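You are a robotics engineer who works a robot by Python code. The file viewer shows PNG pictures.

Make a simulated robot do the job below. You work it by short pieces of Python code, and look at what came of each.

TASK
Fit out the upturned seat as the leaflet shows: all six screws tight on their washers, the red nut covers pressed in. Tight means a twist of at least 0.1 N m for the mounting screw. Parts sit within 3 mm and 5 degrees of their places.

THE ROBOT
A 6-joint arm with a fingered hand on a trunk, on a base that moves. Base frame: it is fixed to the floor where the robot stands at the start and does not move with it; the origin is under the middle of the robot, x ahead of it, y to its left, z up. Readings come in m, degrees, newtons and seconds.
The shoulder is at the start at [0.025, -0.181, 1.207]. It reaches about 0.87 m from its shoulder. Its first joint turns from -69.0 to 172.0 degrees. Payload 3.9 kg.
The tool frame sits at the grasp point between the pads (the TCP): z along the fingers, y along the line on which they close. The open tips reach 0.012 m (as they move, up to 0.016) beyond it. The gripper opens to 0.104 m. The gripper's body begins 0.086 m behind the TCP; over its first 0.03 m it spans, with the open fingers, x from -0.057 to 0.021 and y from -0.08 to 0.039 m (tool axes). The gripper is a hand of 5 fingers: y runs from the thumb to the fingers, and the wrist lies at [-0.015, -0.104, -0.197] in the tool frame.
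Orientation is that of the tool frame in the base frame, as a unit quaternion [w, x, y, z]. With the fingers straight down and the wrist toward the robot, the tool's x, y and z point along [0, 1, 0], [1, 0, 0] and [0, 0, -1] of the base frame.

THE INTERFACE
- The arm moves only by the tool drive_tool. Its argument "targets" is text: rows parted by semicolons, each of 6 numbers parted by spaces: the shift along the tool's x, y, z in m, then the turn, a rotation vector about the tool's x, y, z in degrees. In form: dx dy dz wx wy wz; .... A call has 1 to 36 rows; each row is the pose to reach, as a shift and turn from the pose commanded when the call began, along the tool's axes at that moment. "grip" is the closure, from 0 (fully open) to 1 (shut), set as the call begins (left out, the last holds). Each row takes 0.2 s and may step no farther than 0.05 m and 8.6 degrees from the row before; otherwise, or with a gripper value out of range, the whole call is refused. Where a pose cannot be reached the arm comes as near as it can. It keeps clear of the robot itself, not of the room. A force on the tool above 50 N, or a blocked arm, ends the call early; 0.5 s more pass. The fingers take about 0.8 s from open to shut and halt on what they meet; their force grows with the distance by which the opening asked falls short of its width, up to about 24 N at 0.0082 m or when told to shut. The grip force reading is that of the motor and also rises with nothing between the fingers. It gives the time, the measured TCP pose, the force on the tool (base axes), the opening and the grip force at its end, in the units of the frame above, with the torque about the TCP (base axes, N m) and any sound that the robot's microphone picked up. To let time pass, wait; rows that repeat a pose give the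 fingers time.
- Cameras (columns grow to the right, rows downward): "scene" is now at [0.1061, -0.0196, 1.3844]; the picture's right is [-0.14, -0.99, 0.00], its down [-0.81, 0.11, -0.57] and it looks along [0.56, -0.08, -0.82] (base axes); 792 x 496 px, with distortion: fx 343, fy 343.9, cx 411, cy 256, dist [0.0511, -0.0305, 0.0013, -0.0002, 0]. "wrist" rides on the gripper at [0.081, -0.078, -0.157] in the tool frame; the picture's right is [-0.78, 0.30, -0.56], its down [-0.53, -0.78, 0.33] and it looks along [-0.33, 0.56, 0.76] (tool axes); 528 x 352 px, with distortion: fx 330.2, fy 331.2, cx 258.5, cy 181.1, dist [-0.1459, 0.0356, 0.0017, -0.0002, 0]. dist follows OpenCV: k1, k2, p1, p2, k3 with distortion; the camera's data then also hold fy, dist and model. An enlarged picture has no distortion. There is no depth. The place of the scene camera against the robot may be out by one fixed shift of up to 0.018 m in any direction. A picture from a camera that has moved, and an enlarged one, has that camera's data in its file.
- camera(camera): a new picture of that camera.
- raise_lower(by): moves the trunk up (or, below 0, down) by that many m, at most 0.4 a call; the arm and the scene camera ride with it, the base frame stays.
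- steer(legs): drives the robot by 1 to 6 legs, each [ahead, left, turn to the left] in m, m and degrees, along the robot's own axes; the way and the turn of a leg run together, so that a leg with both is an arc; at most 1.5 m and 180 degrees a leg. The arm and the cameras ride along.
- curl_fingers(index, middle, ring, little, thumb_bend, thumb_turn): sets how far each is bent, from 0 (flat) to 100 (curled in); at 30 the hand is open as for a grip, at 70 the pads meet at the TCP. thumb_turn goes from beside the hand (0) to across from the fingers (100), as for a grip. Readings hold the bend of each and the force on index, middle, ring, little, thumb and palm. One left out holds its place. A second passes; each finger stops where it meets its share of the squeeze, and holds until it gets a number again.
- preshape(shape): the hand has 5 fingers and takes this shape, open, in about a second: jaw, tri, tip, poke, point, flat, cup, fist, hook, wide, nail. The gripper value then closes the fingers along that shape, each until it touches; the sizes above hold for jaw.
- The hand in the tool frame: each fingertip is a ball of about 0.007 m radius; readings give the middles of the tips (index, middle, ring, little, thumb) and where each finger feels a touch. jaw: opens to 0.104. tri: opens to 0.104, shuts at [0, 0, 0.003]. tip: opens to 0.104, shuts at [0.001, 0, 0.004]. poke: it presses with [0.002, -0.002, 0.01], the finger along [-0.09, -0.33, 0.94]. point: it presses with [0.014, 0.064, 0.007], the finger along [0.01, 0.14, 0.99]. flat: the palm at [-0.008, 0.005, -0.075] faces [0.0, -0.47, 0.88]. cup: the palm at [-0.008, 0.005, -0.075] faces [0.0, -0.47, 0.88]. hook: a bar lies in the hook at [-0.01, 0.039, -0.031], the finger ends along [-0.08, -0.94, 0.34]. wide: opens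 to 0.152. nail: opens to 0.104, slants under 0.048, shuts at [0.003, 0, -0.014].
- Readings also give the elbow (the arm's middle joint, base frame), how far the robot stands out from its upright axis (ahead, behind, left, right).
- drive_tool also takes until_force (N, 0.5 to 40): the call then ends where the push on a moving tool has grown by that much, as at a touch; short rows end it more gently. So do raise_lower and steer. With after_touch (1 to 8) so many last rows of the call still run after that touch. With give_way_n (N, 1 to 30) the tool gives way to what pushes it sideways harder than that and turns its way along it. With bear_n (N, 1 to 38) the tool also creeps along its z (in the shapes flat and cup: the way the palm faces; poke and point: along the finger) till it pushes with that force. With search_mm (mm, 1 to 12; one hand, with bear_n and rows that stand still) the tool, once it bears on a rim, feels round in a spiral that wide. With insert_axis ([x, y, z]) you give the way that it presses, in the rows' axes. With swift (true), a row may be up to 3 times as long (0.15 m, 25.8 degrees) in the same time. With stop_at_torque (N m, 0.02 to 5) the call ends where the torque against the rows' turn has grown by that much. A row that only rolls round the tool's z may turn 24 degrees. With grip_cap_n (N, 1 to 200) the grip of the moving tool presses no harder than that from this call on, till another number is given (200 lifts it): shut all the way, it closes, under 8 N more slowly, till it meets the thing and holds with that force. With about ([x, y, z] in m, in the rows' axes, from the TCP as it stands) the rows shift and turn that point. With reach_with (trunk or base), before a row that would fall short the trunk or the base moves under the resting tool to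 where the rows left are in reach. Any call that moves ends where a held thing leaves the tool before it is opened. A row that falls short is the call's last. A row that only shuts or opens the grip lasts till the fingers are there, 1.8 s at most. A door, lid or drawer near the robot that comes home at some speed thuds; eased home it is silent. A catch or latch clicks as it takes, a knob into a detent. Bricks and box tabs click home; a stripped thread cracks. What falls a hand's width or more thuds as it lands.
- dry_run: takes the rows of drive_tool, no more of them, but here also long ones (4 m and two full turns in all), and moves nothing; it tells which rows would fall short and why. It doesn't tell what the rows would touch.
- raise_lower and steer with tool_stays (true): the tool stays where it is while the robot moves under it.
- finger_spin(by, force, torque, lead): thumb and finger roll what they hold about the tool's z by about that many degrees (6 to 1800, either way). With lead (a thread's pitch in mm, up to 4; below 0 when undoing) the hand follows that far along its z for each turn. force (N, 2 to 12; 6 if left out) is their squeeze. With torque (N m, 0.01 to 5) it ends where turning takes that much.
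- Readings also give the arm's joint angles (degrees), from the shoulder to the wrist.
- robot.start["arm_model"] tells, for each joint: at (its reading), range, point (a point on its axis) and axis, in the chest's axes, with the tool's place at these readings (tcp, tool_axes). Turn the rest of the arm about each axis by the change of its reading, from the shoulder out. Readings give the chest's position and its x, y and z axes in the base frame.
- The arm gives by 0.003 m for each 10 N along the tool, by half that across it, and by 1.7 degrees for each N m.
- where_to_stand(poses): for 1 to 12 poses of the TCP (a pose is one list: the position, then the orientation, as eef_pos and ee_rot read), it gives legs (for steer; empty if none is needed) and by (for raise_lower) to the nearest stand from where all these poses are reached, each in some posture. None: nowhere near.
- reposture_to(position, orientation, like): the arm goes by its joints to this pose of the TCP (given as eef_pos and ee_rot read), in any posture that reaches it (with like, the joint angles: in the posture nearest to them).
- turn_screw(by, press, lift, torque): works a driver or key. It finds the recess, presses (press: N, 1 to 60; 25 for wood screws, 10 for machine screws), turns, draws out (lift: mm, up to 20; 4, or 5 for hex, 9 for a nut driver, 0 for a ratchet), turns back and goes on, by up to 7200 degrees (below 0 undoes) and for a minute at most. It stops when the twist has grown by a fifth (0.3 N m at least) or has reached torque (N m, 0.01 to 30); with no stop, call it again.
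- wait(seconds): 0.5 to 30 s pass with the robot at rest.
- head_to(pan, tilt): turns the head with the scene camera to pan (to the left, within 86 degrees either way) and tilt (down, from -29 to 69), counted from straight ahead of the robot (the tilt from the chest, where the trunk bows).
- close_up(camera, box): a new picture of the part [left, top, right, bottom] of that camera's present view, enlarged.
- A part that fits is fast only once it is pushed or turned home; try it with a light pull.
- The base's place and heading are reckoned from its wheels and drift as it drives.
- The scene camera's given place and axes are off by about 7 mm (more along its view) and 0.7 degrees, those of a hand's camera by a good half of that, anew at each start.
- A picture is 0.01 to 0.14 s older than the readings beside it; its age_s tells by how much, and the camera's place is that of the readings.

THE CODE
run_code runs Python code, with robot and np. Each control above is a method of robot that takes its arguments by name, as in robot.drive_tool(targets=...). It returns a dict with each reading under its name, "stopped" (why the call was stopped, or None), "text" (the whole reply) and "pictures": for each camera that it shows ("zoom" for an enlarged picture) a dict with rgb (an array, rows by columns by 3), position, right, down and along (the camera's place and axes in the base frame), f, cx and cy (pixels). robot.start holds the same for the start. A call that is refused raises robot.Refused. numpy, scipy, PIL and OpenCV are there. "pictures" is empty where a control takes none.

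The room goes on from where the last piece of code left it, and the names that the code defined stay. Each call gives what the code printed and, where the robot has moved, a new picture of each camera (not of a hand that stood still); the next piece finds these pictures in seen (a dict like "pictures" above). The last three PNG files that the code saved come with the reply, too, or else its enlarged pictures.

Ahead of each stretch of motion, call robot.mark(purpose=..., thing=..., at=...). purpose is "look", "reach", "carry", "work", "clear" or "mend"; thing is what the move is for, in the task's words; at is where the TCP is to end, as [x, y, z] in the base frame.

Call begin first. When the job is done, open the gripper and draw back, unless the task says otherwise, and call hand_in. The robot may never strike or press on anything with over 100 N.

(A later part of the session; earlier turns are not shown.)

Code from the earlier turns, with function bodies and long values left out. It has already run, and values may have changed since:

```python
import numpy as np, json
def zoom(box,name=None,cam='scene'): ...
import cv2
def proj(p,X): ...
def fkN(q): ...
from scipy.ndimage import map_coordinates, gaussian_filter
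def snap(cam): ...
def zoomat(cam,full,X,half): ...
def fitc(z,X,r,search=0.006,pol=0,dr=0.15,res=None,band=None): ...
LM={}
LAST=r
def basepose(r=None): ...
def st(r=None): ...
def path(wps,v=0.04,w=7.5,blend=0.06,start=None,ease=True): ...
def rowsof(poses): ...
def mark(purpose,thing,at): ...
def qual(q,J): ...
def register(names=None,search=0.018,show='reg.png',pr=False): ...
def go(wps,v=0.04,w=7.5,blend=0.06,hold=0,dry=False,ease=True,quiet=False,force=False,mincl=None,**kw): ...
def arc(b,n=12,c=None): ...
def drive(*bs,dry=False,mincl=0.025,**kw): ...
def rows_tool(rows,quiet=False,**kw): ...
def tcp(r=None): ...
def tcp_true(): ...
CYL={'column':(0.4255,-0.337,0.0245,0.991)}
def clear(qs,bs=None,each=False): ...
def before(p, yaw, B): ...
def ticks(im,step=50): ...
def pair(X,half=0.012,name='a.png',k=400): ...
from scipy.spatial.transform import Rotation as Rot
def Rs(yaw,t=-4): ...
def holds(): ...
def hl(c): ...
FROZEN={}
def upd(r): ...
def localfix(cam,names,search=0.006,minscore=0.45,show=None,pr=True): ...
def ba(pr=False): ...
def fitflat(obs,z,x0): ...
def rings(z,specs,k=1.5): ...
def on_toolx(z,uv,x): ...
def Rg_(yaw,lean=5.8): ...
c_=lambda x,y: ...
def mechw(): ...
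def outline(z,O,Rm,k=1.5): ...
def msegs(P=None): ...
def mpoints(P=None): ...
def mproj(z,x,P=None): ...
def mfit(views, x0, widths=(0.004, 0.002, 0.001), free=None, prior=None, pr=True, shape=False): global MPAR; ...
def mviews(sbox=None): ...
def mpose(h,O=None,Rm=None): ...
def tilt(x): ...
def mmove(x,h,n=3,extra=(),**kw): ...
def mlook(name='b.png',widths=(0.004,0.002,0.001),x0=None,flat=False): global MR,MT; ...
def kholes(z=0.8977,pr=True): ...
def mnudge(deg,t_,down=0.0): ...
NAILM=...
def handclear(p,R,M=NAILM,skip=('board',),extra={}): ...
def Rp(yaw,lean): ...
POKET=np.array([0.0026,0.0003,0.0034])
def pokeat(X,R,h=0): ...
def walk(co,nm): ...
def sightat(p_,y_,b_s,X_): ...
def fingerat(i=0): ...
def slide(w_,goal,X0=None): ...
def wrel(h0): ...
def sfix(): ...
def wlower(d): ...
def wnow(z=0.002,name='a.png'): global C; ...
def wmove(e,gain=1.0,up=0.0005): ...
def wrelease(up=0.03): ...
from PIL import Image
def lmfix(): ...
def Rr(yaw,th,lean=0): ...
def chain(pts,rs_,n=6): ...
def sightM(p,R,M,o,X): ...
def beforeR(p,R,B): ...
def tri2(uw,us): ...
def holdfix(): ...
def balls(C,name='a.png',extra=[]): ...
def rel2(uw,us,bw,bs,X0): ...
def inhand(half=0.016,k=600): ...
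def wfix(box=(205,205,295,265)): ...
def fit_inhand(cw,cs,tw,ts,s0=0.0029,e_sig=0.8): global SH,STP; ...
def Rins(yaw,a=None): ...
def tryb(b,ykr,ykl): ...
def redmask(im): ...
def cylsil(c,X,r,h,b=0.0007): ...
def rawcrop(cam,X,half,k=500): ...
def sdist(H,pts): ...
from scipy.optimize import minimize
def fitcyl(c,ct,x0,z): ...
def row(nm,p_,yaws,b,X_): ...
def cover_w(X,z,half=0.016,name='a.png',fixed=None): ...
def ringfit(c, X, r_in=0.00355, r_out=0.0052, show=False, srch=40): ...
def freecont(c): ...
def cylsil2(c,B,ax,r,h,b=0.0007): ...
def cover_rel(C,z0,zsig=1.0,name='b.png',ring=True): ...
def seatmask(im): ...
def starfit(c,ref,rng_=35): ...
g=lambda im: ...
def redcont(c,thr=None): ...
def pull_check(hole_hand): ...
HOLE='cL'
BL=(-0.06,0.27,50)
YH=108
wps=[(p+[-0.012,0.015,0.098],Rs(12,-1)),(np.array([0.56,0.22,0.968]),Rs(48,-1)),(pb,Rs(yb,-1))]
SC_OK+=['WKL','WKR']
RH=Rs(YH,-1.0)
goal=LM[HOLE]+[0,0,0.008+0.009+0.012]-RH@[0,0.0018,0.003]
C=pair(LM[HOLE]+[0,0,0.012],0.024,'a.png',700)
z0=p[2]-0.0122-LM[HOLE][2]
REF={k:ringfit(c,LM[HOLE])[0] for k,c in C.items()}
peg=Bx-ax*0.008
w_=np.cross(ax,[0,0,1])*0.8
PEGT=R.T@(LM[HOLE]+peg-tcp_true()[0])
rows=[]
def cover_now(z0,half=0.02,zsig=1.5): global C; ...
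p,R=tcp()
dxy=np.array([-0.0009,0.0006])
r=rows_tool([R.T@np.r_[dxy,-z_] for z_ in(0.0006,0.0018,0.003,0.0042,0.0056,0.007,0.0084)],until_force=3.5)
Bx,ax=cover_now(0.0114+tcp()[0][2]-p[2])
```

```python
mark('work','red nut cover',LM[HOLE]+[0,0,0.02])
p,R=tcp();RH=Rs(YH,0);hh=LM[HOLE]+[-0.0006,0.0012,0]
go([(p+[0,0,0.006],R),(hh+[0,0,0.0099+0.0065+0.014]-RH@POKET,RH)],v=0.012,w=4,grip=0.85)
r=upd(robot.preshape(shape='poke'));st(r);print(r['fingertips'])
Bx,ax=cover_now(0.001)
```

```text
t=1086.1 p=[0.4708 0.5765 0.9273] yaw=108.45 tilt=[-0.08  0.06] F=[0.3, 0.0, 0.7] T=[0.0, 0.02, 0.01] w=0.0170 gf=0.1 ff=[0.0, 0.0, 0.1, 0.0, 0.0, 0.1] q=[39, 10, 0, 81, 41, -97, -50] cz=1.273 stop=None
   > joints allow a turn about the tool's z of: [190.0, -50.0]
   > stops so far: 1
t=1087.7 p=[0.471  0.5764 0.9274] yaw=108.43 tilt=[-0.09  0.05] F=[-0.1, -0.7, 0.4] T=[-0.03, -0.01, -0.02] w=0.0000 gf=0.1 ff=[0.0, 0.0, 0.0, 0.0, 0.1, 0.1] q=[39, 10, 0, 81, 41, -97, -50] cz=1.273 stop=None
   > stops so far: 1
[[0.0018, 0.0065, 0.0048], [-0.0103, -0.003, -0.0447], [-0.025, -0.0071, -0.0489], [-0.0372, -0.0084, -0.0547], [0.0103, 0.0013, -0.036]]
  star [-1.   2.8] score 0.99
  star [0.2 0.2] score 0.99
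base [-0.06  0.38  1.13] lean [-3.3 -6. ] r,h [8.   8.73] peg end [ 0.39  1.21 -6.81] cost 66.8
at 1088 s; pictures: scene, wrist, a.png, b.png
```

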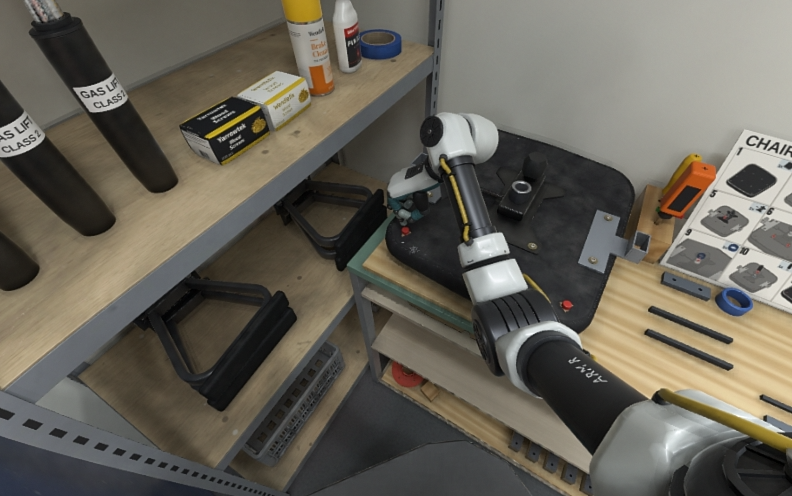

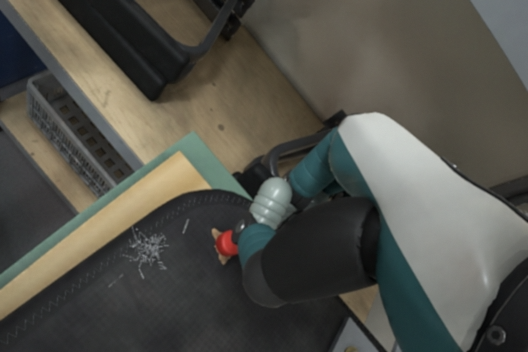

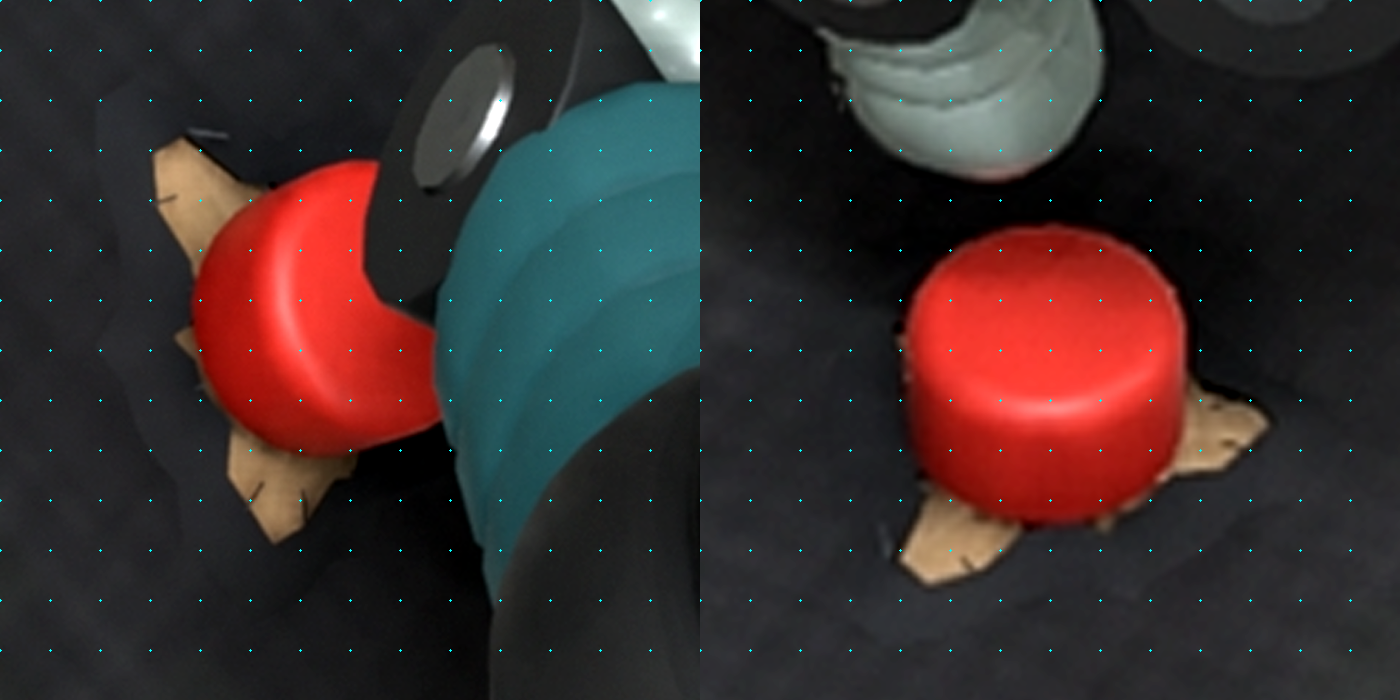

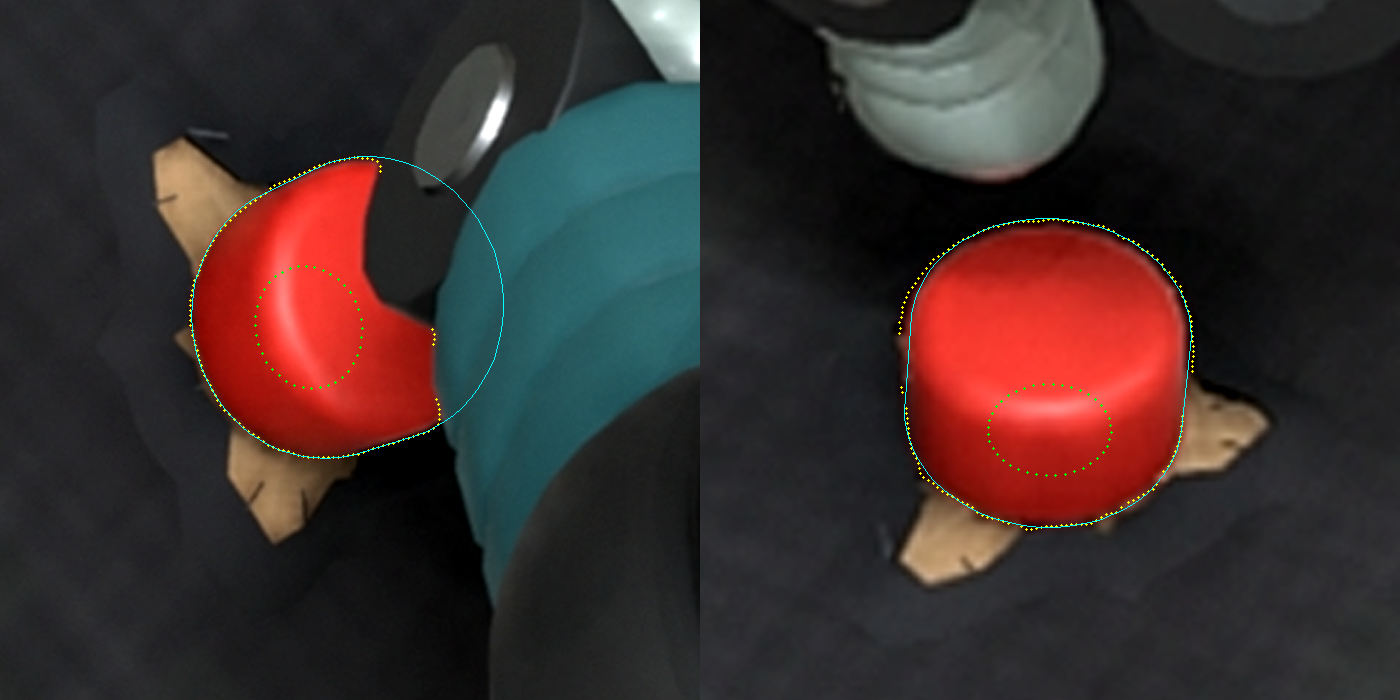

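```python
p,R=tcp()
r=rows_tool([R.T@np.array([0,0,-z_]) for z_ in [0.004,0.008,0.0115]+list(np.arange(0.013,0.0235,0.0012))],until_force=14);print((tcp()[0]-p)*1000,r['fingertips'][0])
C=pair(LM[HOLE]+[0,0,0.007],0.02,'a.png',700)
```

```text
t=1090.7 p=[0.4725 0.5791 0.9128] yaw=108.26 tilt=[0.17 0.41] F=[-0.9, 1.1, 11.3] T=[0.0, 0.09, -0.02] w=0.0000 gf=0.1 ff=[11.8, 0.0, 0.0, 0.0, 0.1, 0.0] q=[39, 10, 0, 78, 40, -94, -52] cz=1.273 stop=None
   > touch: [[0.0049, 0.0012, 0.0097], -, -, -, -]
   > joints allow a turn about the tool's z of: [180.0, -50.0]
   > heard: snap
   > stops so far: 1
[  1.5319   2.7178 -14.6358] [0.0029, -0.0018, 0.0019]
at 1091 s; pictures: scene, wrist, a.png
```

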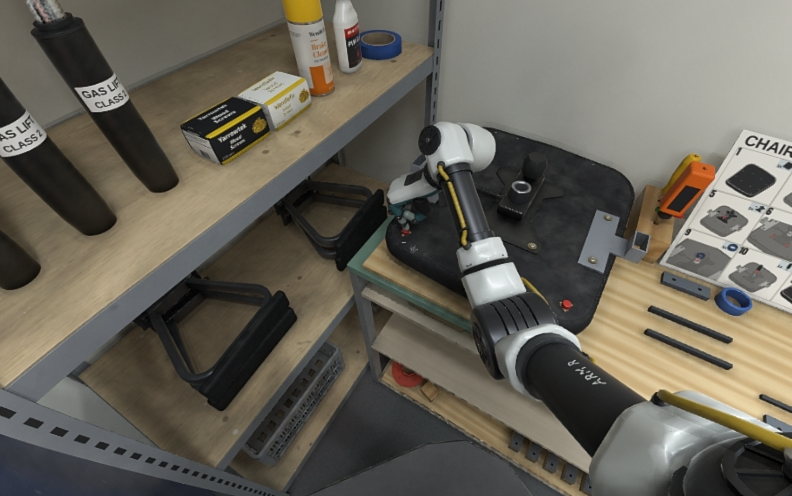

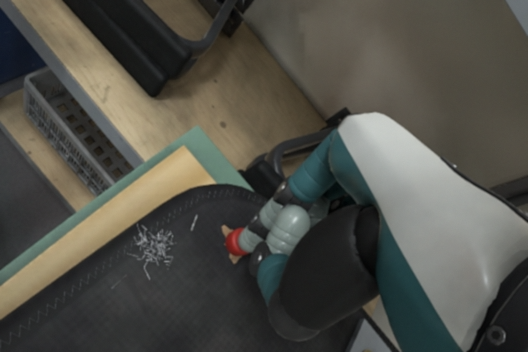

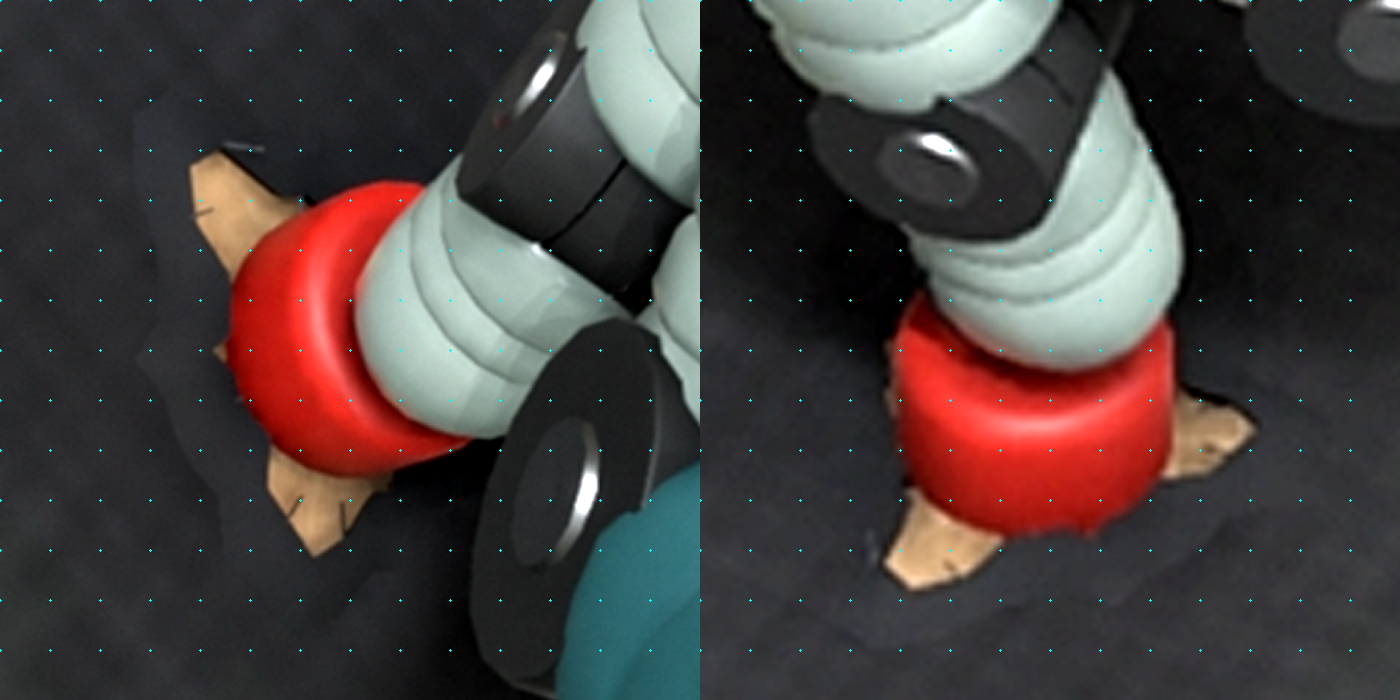

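```python
SC_OK.remove('cL');CYL['cL']=(LM['cL'][0],LM['cL'][1],0.008,0.9035)
zoom([660,225,792,308],'a.png')
localfix('scene',['WKL','WKR'],0.003,0.5)
c=rawcrop('scene',np.array([0.695,-0.086,0.828]),0.045,600);h=rawcrop('scene',np.array([0.665,0.3936,0.94]),0.05,600)
Image.fromarray(np.hstack([ticks(c['rgb']),ticks(np.clip(255*(h['rgb']/200.)**0.6,0,255).astype(np.uint8))])).save('b.png');RC1,HC1=c,h
```

```text
localfix scene ['WKR'] e/sig [-0.4 -0.5 -0.4  0.2 -0.3  0.2] max res 0.1
at 1091 s; pictures: a.png, b.png
```

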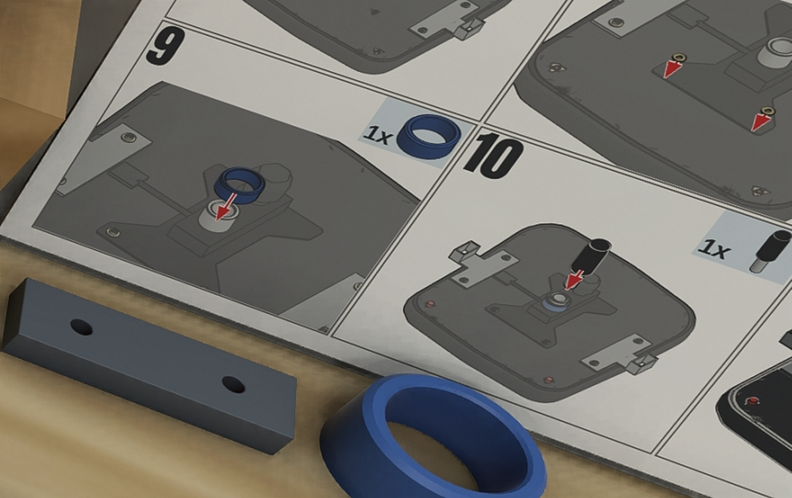

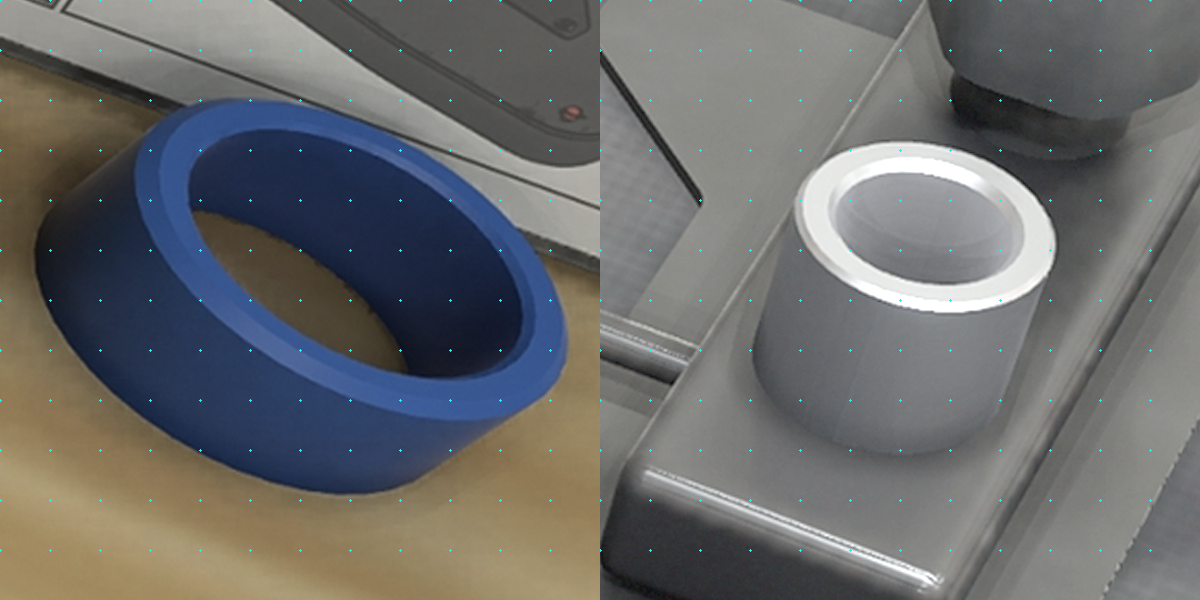

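```python
def bluecont(c):
    f=gaussian_filter(c['rgb'].astype(float),(1,1,0));m=(f[...,2]-np.maximum(f[...,0],f[...,1])*1.08)
    cs_,_=cv2.findContours((m>4).astype(np.uint8),cv2.RETR_EXTERNAL,cv2.CHAIN_APPROX_NONE);ct=max(cs_,key=cv2.contourArea)
    H_=cv2.convexHull(ct);ct=ct[:,0].astype(float);return ct[sdist(H_[:,0].astype(np.float32),ct)<2.5]
ct=bluecont(RC1)[::8]
f=lambda x:np.log1p(sdist(cylsil(RC1,np.r_[x[:2]/1000,0.8157],x[2]/1000,x[3]/1000,0.001),ct)**2/2).mean()
x0=np.array([695,-86,28,24.]);s=minimize(f,x0,method='Nelder-Mead',options=dict(initial_simplex=np.vstack([x0,x0+2*np.eye(4)]),xatol=0.01,fatol=1e-4));print(s.x,s.fun)
RX=np.r_[s.x[:2]/1000,0.8157];RRo,RHt=s.x[2]/1000,s.x[3]/1000
def circs(c,L):
    im=c['rgb'].copy();a=np.linspace(0,2*np.pi,90,endpoint=False);ci=np.c_[np.cos(a),np.sin(a),0*a]
    for X,r_,col in L:
        for q in proj(c,X+r_*ci): cv2.circle(im,(int(round(q[0])),int(round(q[1]))),1,col,-1)
    return im
z=zoomat('scene',snap('scene'),RX+[0,0,RHt],0.04);fi=fitc(z,RX+[0,0,RHt-0.001],0.021,0.002,0,0.06);print('ring bore',fi['C'],fi['r'],fi['score'])
z=zoomat('scene',snap('scene'),np.array([0.665,0.3936,0.955]),0.035);fo=fitc(z,np.array([0.665,0.3936,0.954]),0.0205,0.004,0,0.06);fb=fitc(z,np.array([0.665,0.3936,0.954]),0.0142,0.004,0,0.05);print('hub',fo['C'],fo['r'],fo['score'],fb['C'],fb['r'],fb['score'])
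hh_=dict(HC1);hh_['rgb']=np.clip(255*(HC1['rgb']/200.)**0.6,0,255).astype(np.uint8)
Image.fromarray(np.hstack([circs(RC1,[(RX,RRo,(255,255,0)),(RX+[0,0,RHt-0.001],RRo,(255,255,0)),(fi['C'],fi['r'],(255,0,0)),(RX+[0,0,0.001],fi['r'],(255,0,0))]),circs(hh_,[(fo['C'],fo['r'],(255,0,0)),(fb['C'],fb['r'],(255,0,0)),(np.r_[fo['C'][:2],0.924],fo['r'],(255,255,0))])])).save('a.png')
```

```text
[697.2944 -86.082   27.6452  23.6414] 0.3812018636415441
ring bore [ 0.6977 -0.0865  0.8383] 0.021545710683583217 0.7045036635352994
hub [0.6675 0.3938 0.954 ] 0.021131511535392604 0.7731700915575399 [0.6668 0.3937 0.954 ] 0.014306323382960178 0.5757452763094151
at 1091 s; pictures: a.png
```

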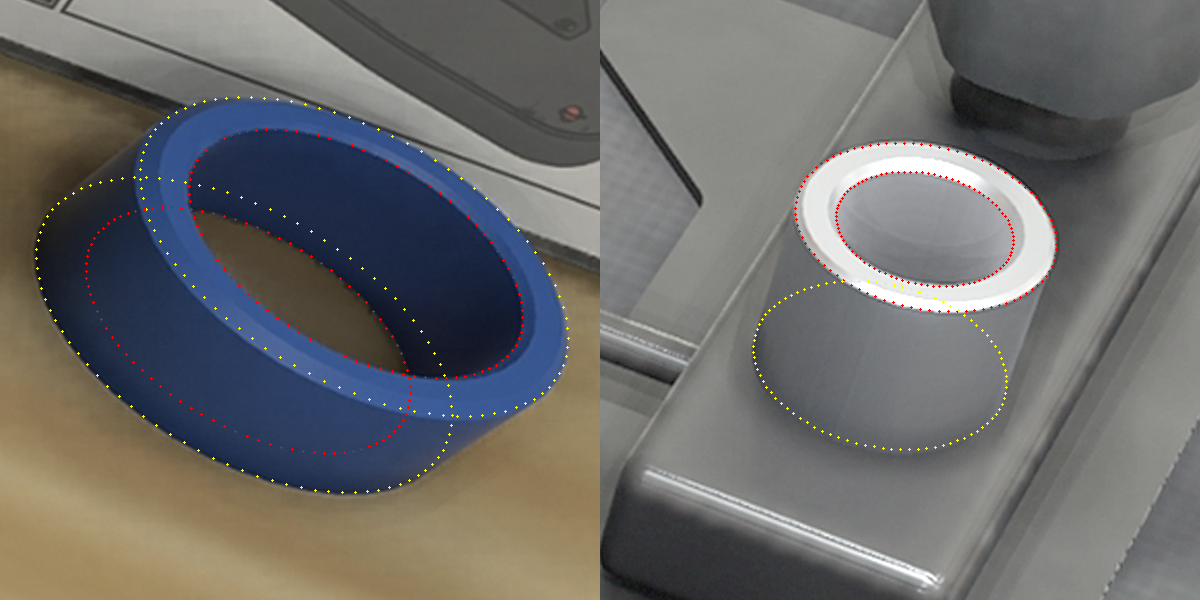

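```python
HUB=np.array([0.6665,0.3937,0.9548])
for b in[(-0.04,0.25,32),(-0.03,0.22,32),(-0.02,0.2,34),(-0.04,0.2,34)]:
    print(b);row('ring',RX+[0,0,0.018],(10,20,30,40),b,RX+[0,0,0.02]);row('hub',HUB+[0,0,0.02],(60,70,80,90),b,HUB);row('hub low',HUB+[0,0,-0.013],(70,80,90),b,HUB)
TRIW=dict(NAILM);TRIW['index']=chain([(9,29,-80),(9,56,-42),(9,53,-15),(8.7,41,4)],[11,9.5,8,7]);TRIW['middle']=chain([(-9,31,-78),(-9,58,-40),(-9,54,-14),(-8.7,41,4)],[11,9.5,8,7]);TRIW['thumb']=chain([(2,-30,-88),(2,-56,-58),(1,-54,-18),(0,-42,3)],[15,13,10,8])
for y_ in(10,20,30,40): print(y_,handclear(RX+[0,0,0.018],Rs(y_,-1),TRIW,skip=('board',)))
for y_ in(60,70,80,90): print(y_,handclear(HUB+[0,0,-0.013],Rs(y_,-1),TRIW,skip=('board','hub','mechbox')))
```

```text
(-0.04, 0.25, 32)
ring 10: m12 s23 c122 q2=50 | 20: m10 s24 c126 q2=51 | 30: m0 s35 c122 q2=49 | 40:-
hub 60: m21 s23 c133 q2=9 | 70: m22 s35 c128 q2=10 | 80: m23 s38 c123 q2=11 | 90: m0 s39 c118 q2=11
hub low 70: m22 s32 c101 q2=10 | 80: m20 s38 c95 q2=11 | 90:-
(-0.03, 0.22, 32)
ring 10: m15 s21 c122 q2=49 | 20: m14 s19 c126 q2=51 | 30: m12 s30 c122 q2=51 | 40: m6 s46 c113 q2=49
hub 60: m17 s16 c133 q2=5 | 70: m19 s29 c128 q2=7 | 80: m20 s34 c123 q2=8 | 90: m3 s37 c118 q2=8
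hub low 70: m19 s26 c101 q2=7 | 80: m19 s35 c95 q2=8 | 90:-
(-0.02, 0.2, 34)
ring 10: m14 s13 c122 q2=52 | 20: m13 s17 c126 q2=54 | 30: m13 s27 c122 q2=55 | 40: m12 s45 c113 q2=54
hub 60: m17 s13 c131 q2=5 | 70: m19 s27 c128 q2=7 | 80: m20 s36 c123 q2=8 | 90: m17 s36 c118 q2=9
hub low 70: m19 s24 c101 q2=7 | 80: m20 s35 c95 q2=8 | 90: m10 s34 c89 q2=8
(-0.04, 0.2, 34)
ring 10: m15 s18 c122 q2=50 | 20: m14 s19 c126 q2=51 | 30: m12 s28 c122 q2=51 | 40: m7 s45 c113 q2=50
hub 60: m18 s16 c133 q2=6 | 70: m20 s29 c128 q2=8 | 80: m16 s31 c123 q2=9 | 90:-
hub low 70: m19 s26 c101 q2=7 | 80: m9 s30 c95 q2=8 | 90:-
10 (np.float64(0.03030842988592318), 'index', 'holder')
20 (np.float64(0.023346969570022764), 'index', 'holder')
30 (np.float64(0.01619032036639236), 'index', 'holder')
40 (np.float64(0.0089410751342506), 'index', 'holder')
60 (np.float64(0.011692254352598904), 'little', 'knob')
70 (np.float64(0.010363661142950512), 'little', 'knob')
80 (np.float64(0.010760676419361993), 'little', 'knob')
90 (np.float64(0.012552248794107292), 'little', 'knob')
at 1091 s; pictures: none, as the robot has not moved
```

```python
BG=(-0.025,0.21,33);YR=20
mark('reach','blue ring',RX+[0,0,0.018])
p,R=tcp();pb,yb=before([0.63,0.03,0.975],35,BG);print(pb,yb)
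wps=[(p+[0.003,-0.004,0.05],Rs(104,0)),(np.array([0.56,0.40,0.975]),Rs(75,0)),(pb,Rs(yb,0))]
Q=go(wps,dry=True);print(Q.round().astype(int)[::2]);A=arc(BG,20,basepose());print(clear(np.tile(Q[-1],(len(A),1)),A,each=True))
go(wps)
C=pair(LM['cL']+[0,0,0.007],0.02,'c.png',500)
drive(BG)
try: register(show=None);ba(pr=False)
except Exception as e: print('reg',repr(e))
r=upd(robot.preshape(shape='tri'));st(r)
RR_=Rs(YR,-1.0);goal=RX+[0,0,0.018+0.036]
wps=[(goal+[-0.012,0.01,0.04],RR_),(goal,RR_)];Q=go(wps,dry=True)
go(wps,grip=0.3);print(LAST['fingertips'])
FROZEN.clear();c=rawcrop('wrist',RX+[0,0,0.012],0.045,700);Image.fromarray(c['rgb']).save('a.png')
```

```text
[0.6161 0.2882 0.975 ] 51.82358269753463
rows 11, model err 0.0002, quality 1 (end 1), clearance 0.090 hand-cL at step 0, end q [-13, 84, 0, 103, 71, -41, 17]
every row is in reach
[[ 39  11   0  80  41 -96 -49]
 [ 35  19   0  91  45 -97 -36]
 [ 27  32   0  99  52 -90 -24]
 [ 18  48   0 102  59 -79 -12]
 [  3  66   0 104  65 -61   3]
 [-13  84   0 103  71 -41  17]]
{'upper': 0.234, 'elbow': 0.217, 'fore': 0.215, 'wrist': 0.143, 'hand': 0.071, 'cam': 0.177}
t=1093.8 p=[0.6153 0.2856 0.9669] yaw=51.81 tilt=[-0.36 -0.15] F=[-0.2, -0.2, -0.4] T=[0.01, 0.0, 0.0] w=0.0000 gf=0.1 ff=[0.1, 0.0, 0.1, 0.0, 0.1, 0.1] q=[-17, 88, 0, 104, 70, -38, 21] cz=1.273 stop=None
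   > joints allow a turn about the tool's z of: [110.0, 0.0]
   > stops so far: 1
sweep clearance 0.074 hand-driver at step 12, base max x -0.025, tcp x max 0.632 end [0.628 0.028 0.967] yaw 35 | base [-0.0215  0.209  33.1236]
t=1095.6 p=[0.6304 0.0273 0.9676] yaw=34.94 tilt=[-0.31 -0.03] F=[-0.9, 0.0, -0.4] T=[0.03, 0.01, -0.02] w=0.0000 gf=0.1 ff=[0.1, 0.1, 0.0, 0.0, 0.0, 0.0] q=[-17, 88, 0, 104, 70, -38, 21] cz=1.272 stop=None
   > stops so far: 1
registered on 7/7: shift at base [ 0.7 -1.6] mm, turn 0.25 deg, rms 0.07 mm; out: []
t=1096.5 p=[0.6304 0.0285 0.9677] yaw=35.19 tilt=[-0.3  -0.09] F=[0.3, 0.3, 0.1] T=[0.0, 0.03, -0.01] w=0.0962 gf=0.1 ff=[0.1, 0.1, 0.0, 0.0, 0.0, 0.0] q=[-17, 88, 0, 104, 70, -38, 21] cz=1.272 stop=None
   > stops so far: 1
rows 6, model err 0.0544, quality -33 (end -33), clearance 0.060 hand-leaflet at step 5, end q [-66, 118, 0, 73, 88, 13, 44]
every row is in reach
t=1098.4 p=[ 0.6983 -0.0858  0.8695] yaw=20.05 tilt=[0.67 0.19] F=[0.7, -0.3, -0.6] T=[0.01, 0.0, 0.0] w=0.0721 gf=0.0 ff=[0.0, 0.0, 0.0, 0.0, 0.1, 0.0] q=[8, 58, 0, 72, 59, -49, -3] cz=1.272 stop=None
   > joints allow a turn about the tool's z of: [110.0, -30.0]
   > stops so far: 1
[[0.0085, 0.0432, 0.0034], [-0.009, 0.0433, 0.0037], [-0.0248, -0.0069, -0.0552], [-0.0367, -0.008, -0.0618], [-0.0007, -0.044, 0.0031]]
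at 1098 s; pictures: scene, wrist, c.png, a.png
```

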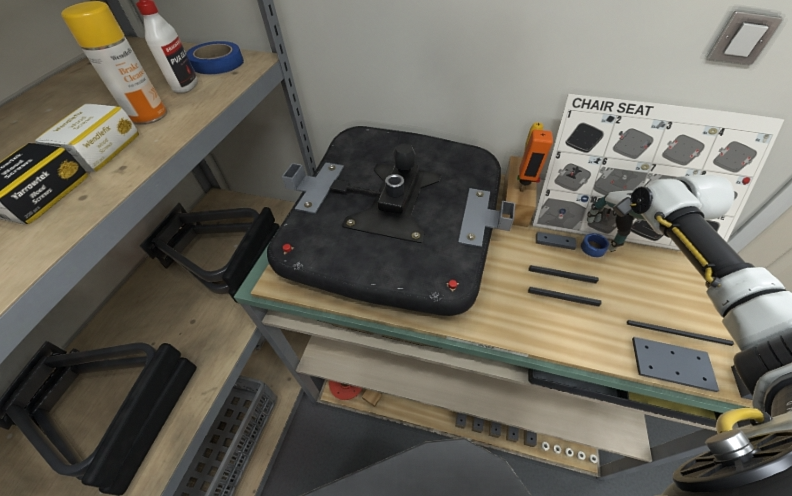

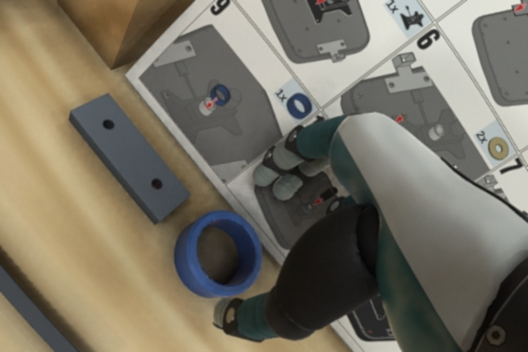

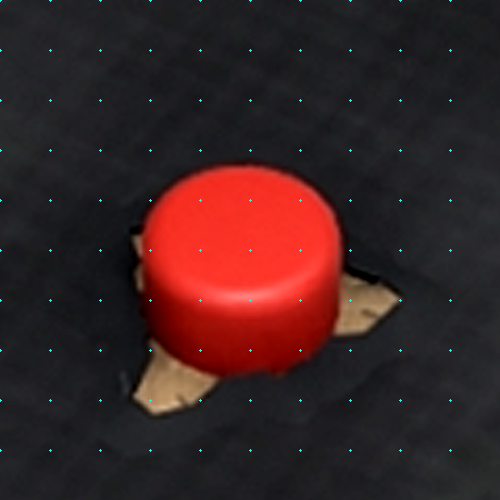

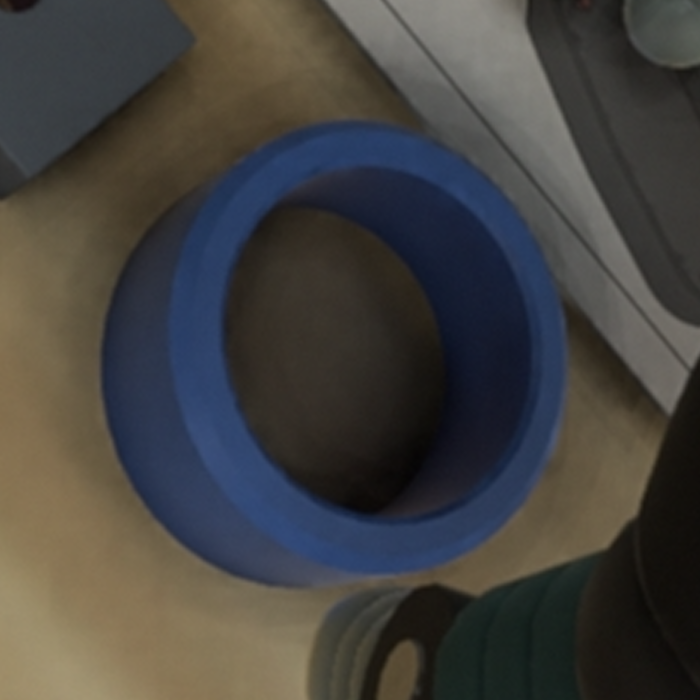

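```python
def ring_fit(c,X,z,free=False):
    ct=bluecont(c)[::8]
    if free: f=lambda x:np.log1p(sdist(cylsil(c,np.r_[x[:2]/1000,z],x[2]/1000,x[3]/1000,0.001),ct)**2/4).mean();x0=np.r_[X[:2]*1000,27.6,23.8]
    else: f=lambda x:np.log1p(sdist(cylsil(c,np.r_[x[:2]/1000,z],0.0276,0.0238,0.001),ct)**2/4).mean();x0=X[:2]*1000
    s=minimize(f,x0,method='Nelder-Mead',options=dict(initial_simplex=np.vstack([x0,x0+2*np.eye(len(x0))]),xatol=0.01,fatol=1e-4));print('ring',s.x.round(2),'cost %.2f'%s.fun);return s.x/1000
x=ring_fit(c,RX,0.8157,True)
RMID=np.array([0,0.001,0.0035]);p,R=tcp();dl=np.r_[x[:2],0.8157+0.0145]-(p+R@RMID);print(dl*1000)
assert np.abs(dl[:2]).max()<0.006
r=rows_tool([R.T@(dl*np.array(k)) for k in[(0.5,0.5,0.2),(1,1,0.55),(1,1,0.85),(1,1,1)]])
r=rows_tool([[0,0,0]]*3,grip=1.0,grip_cap_n=10);print(r['fingertips'])
```

```text
ring [696.74 -85.66  27.72  23.  ] cost 0.38
[ -2.5557  -0.2363 -35.8452]
t=1099.7 p=[ 0.6967 -0.0842  0.8364] yaw=20.13 tilt=[1.26 0.37] F=[-2.0, 0.7, 2.5] T=[0.04, -0.17, 0.07] w=0.0713 gf=0.1 ff=[0.1, 3.5, 0.1, 0.0, 0.0, 0.0] q=[9, 54, 0, 67, 58, -47, -7] cz=1.272 stop=None
   > touch: [-, [-0.0116, 0.0605, -0.005], -, -, -]
   > joints allow a turn about the tool's z of: [110.0, -30.0]
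   > stops so far: 1
t=1101.7 p=[ 0.6967 -0.0854  0.8349] yaw=20.08 tilt=[0.73 0.28] F=[0.8, -0.7, -0.3] T=[0.02, 0.01, -0.01] w=0.0472 gf=10.0 ff=[4.5, 5.4, 0.0, 0.0, 9.9, 0.0] q=[10, 54, 0, 67, 57, -47, -7] cz=1.272 stop=None
   > mean force: [-0.33, 0.16, 0.45]
   > touch: [[0.0071, 0.0259, 0.0033], [-0.0083, 0.0265, 0.0036], -, -, [-0.0003, -0.0273, 0.0032]]
   > joints allow a turn about the tool's z of: [110.0, -30.0]
   > stops so far: 1
[[0.0089, 0.0314, 0.0041], [-0.0093, 0.0318, 0.0048], [-0.0257, -0.0086, -0.0612], [-0.036, -0.0071, -0.0667], [-0.0003, -0.0328, 0.0031]]
at 1102 s; pictures: scene, wrist
```

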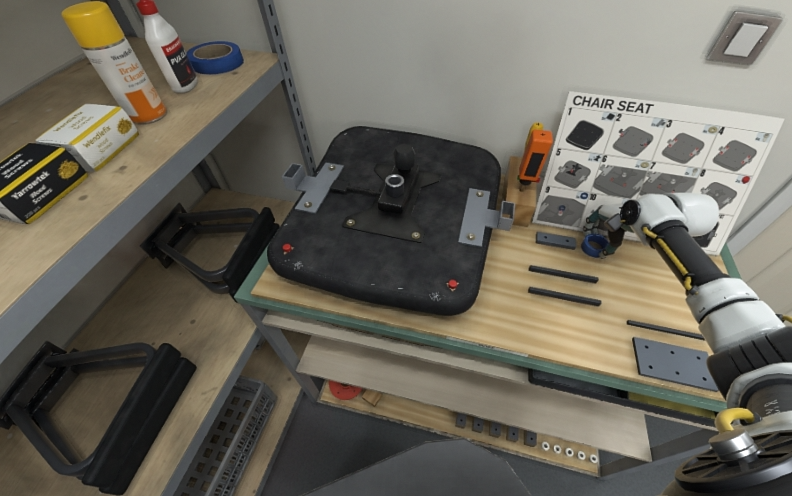

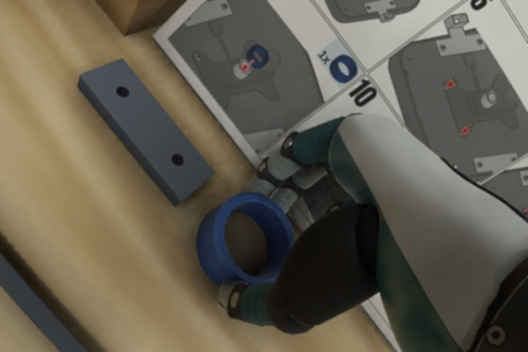

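```python
p,R=tcp();RB=R.T@(np.r_[x[:2],0.8157]-p);print(RB)
YH=75;RH=Rs(YH,-1.0);RB=np.array([0,0.0005,0.0192])
goal=HUB+[0,0,0.012]-RH@RB
wps=[(p+[-0.008,0.004,0.075],Rs(18,-1)),(np.array([0.655,0.07,0.985]),Rs(22,-1)),(np.array([0.645,0.27,1.0]),Rs(50,-1)),(goal+[0,-0.004,0.012],Rs(72,-1)),(goal,RH)]
Q=go(wps,dry=True);print(Q.round().astype(int)[::2],qual(Q,fkN(Q)[2]).round(),clear(Q,each=True));print(min((handclear(p_,R_,TRIW,skip=('board','holder')) for p_,R_ in path(wps)),key=lambda t:t[0]))
```

```text
[-0.0003 -0.0003  0.0192]
rows 16, model err 0.0001, quality 9 (end 19), clearance 0.051 hand-leaflet at step 0, end q [59, 7, 0, 54, 31, -84, -43]
every row is in reach
[[  9  56   0  69  58 -48  -5]
 [  0  66   0  85  58 -49  13]
 [  4  63   0  96  50 -59  21]
 [ 15  51   0 101  42 -75  17]
 [ 26  36   0  99  36 -85   4]
 [ 36  23   0  93  31 -90  -9]
 [ 46  13   0  79  29 -90 -24]
 [ 57   8   0  58  30 -85 -39]] [14. 12. 10.  9. 10. 12. 15. 19. 22. 25. 25. 25. 25. 22. 20. 19.] {'upper': 0.106, 'elbow': 0.104, 'fore': 0.131, 'wrist': 0.135, 'hand': 0.051, 'cam': 0.165}
(np.float64(0.026600922852549898), 'thumb', 'hub')
at 1102 s; pictures: scene, wrist
```

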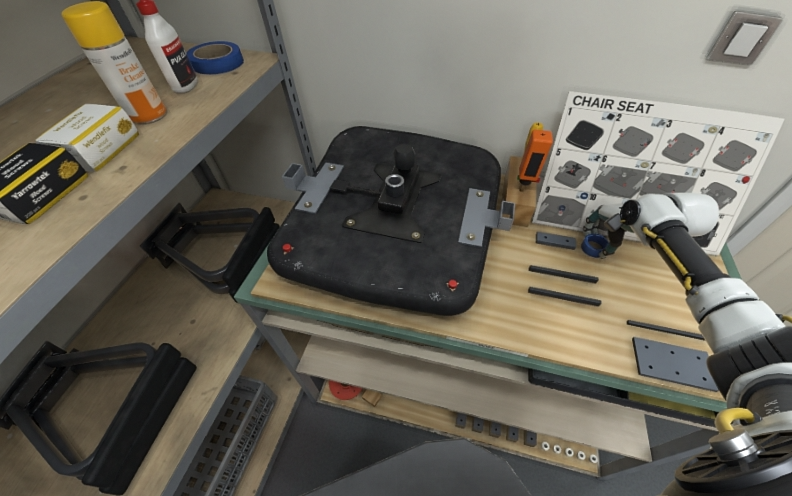

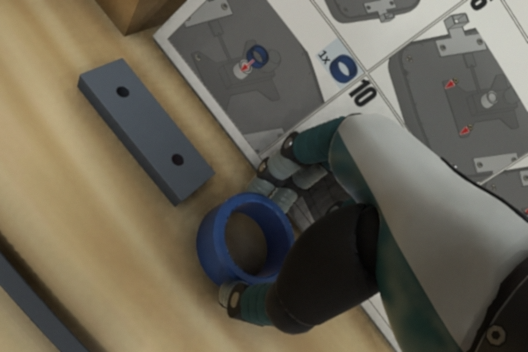

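```python
localfix('scene',['WKL','WKR','o1','o4'],0.003,0.5)
z=zoomat('scene',snap('scene'),HUB,0.035);fo=fitc(z,HUB-[0,0,0.001],0.021,0.004,0,0.03);fb=fitc(z,HUB-[0,0,0.001],0.0143,0.004,0,0.03);print('hub',fo['C'],fo['r'],fo['score'],fb['C'],fb['r'],fb['score'])
HREF=rawcrop('scene',HUB,0.045,700)
mark('carry','blue ring',HUB+[0,0,-0.012])
go(wps);print(LAST.get('touch'))
localfix('scene',['WKL','WKR'],0.003,0.5);localfix('wrist',['WKL','WKR'],0.006,0.5)
C={k:rawcrop(k,HUB+[0,0,0.012],0.045,700) for k in('wrist','scene')}
gam=lambda im:np.clip(255*(im/200.)**0.7,0,255).astype(np.uint8)
Image.fromarray(np.hstack([ticks(gam(c['rgb'])) for c in C.values()])).save('a.png')
```

```text
localfix scene ['WKL', 'WKR', 'o1', 'o4'] e/sig [-0.1 -0.1 -0.1  0.1 -0.2  0.1] max res 0.7
hub [0.6676 0.3944 0.9538] 0.021093910482389025 0.7795911875272798 [0.6669 0.3942 0.9538] 0.01430227796039398 0.5949056080324381
t=1105.4 p=[0.6656 0.3912 0.9852] yaw=74.97 tilt=[0.45 0.98] F=[0.3, 0.0, -0.3] T=[0.01, 0.01, -0.05] w=0.0474 gf=9.9 ff=[4.3, 5.5, 0.0, 0.0, 9.8, 0.0] q=[58, 7, 0, 56, 31, -85, -42] cz=1.272 stop=None
   > touch: [[0.007, 0.0253, 0.0037], [-0.0064, 0.026, 0.0028], -, -, [-0.0003, -0.0283, 0.0025]]
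   > joints allow a turn about the tool's z of: [120.0, -20.0]
   > stops so far: 1
[[0.007, 0.0253, 0.0037], [-0.0064, 0.026, 0.0028], None, None, [-0.0003, -0.0283, 0.0025]]
localfix scene ['WKL', 'WKR'] e/sig [-0.3 -0.1  0.1  0.1 -0.1  0. ] max res 0.2
localfix wrist ['WKL', 'WKR'] e/sig [-0.1  0.9  0.7 -0.6 -0.5  1. ] max res 0.6
at 1105 s; pictures: scene, wrist, a.png
```

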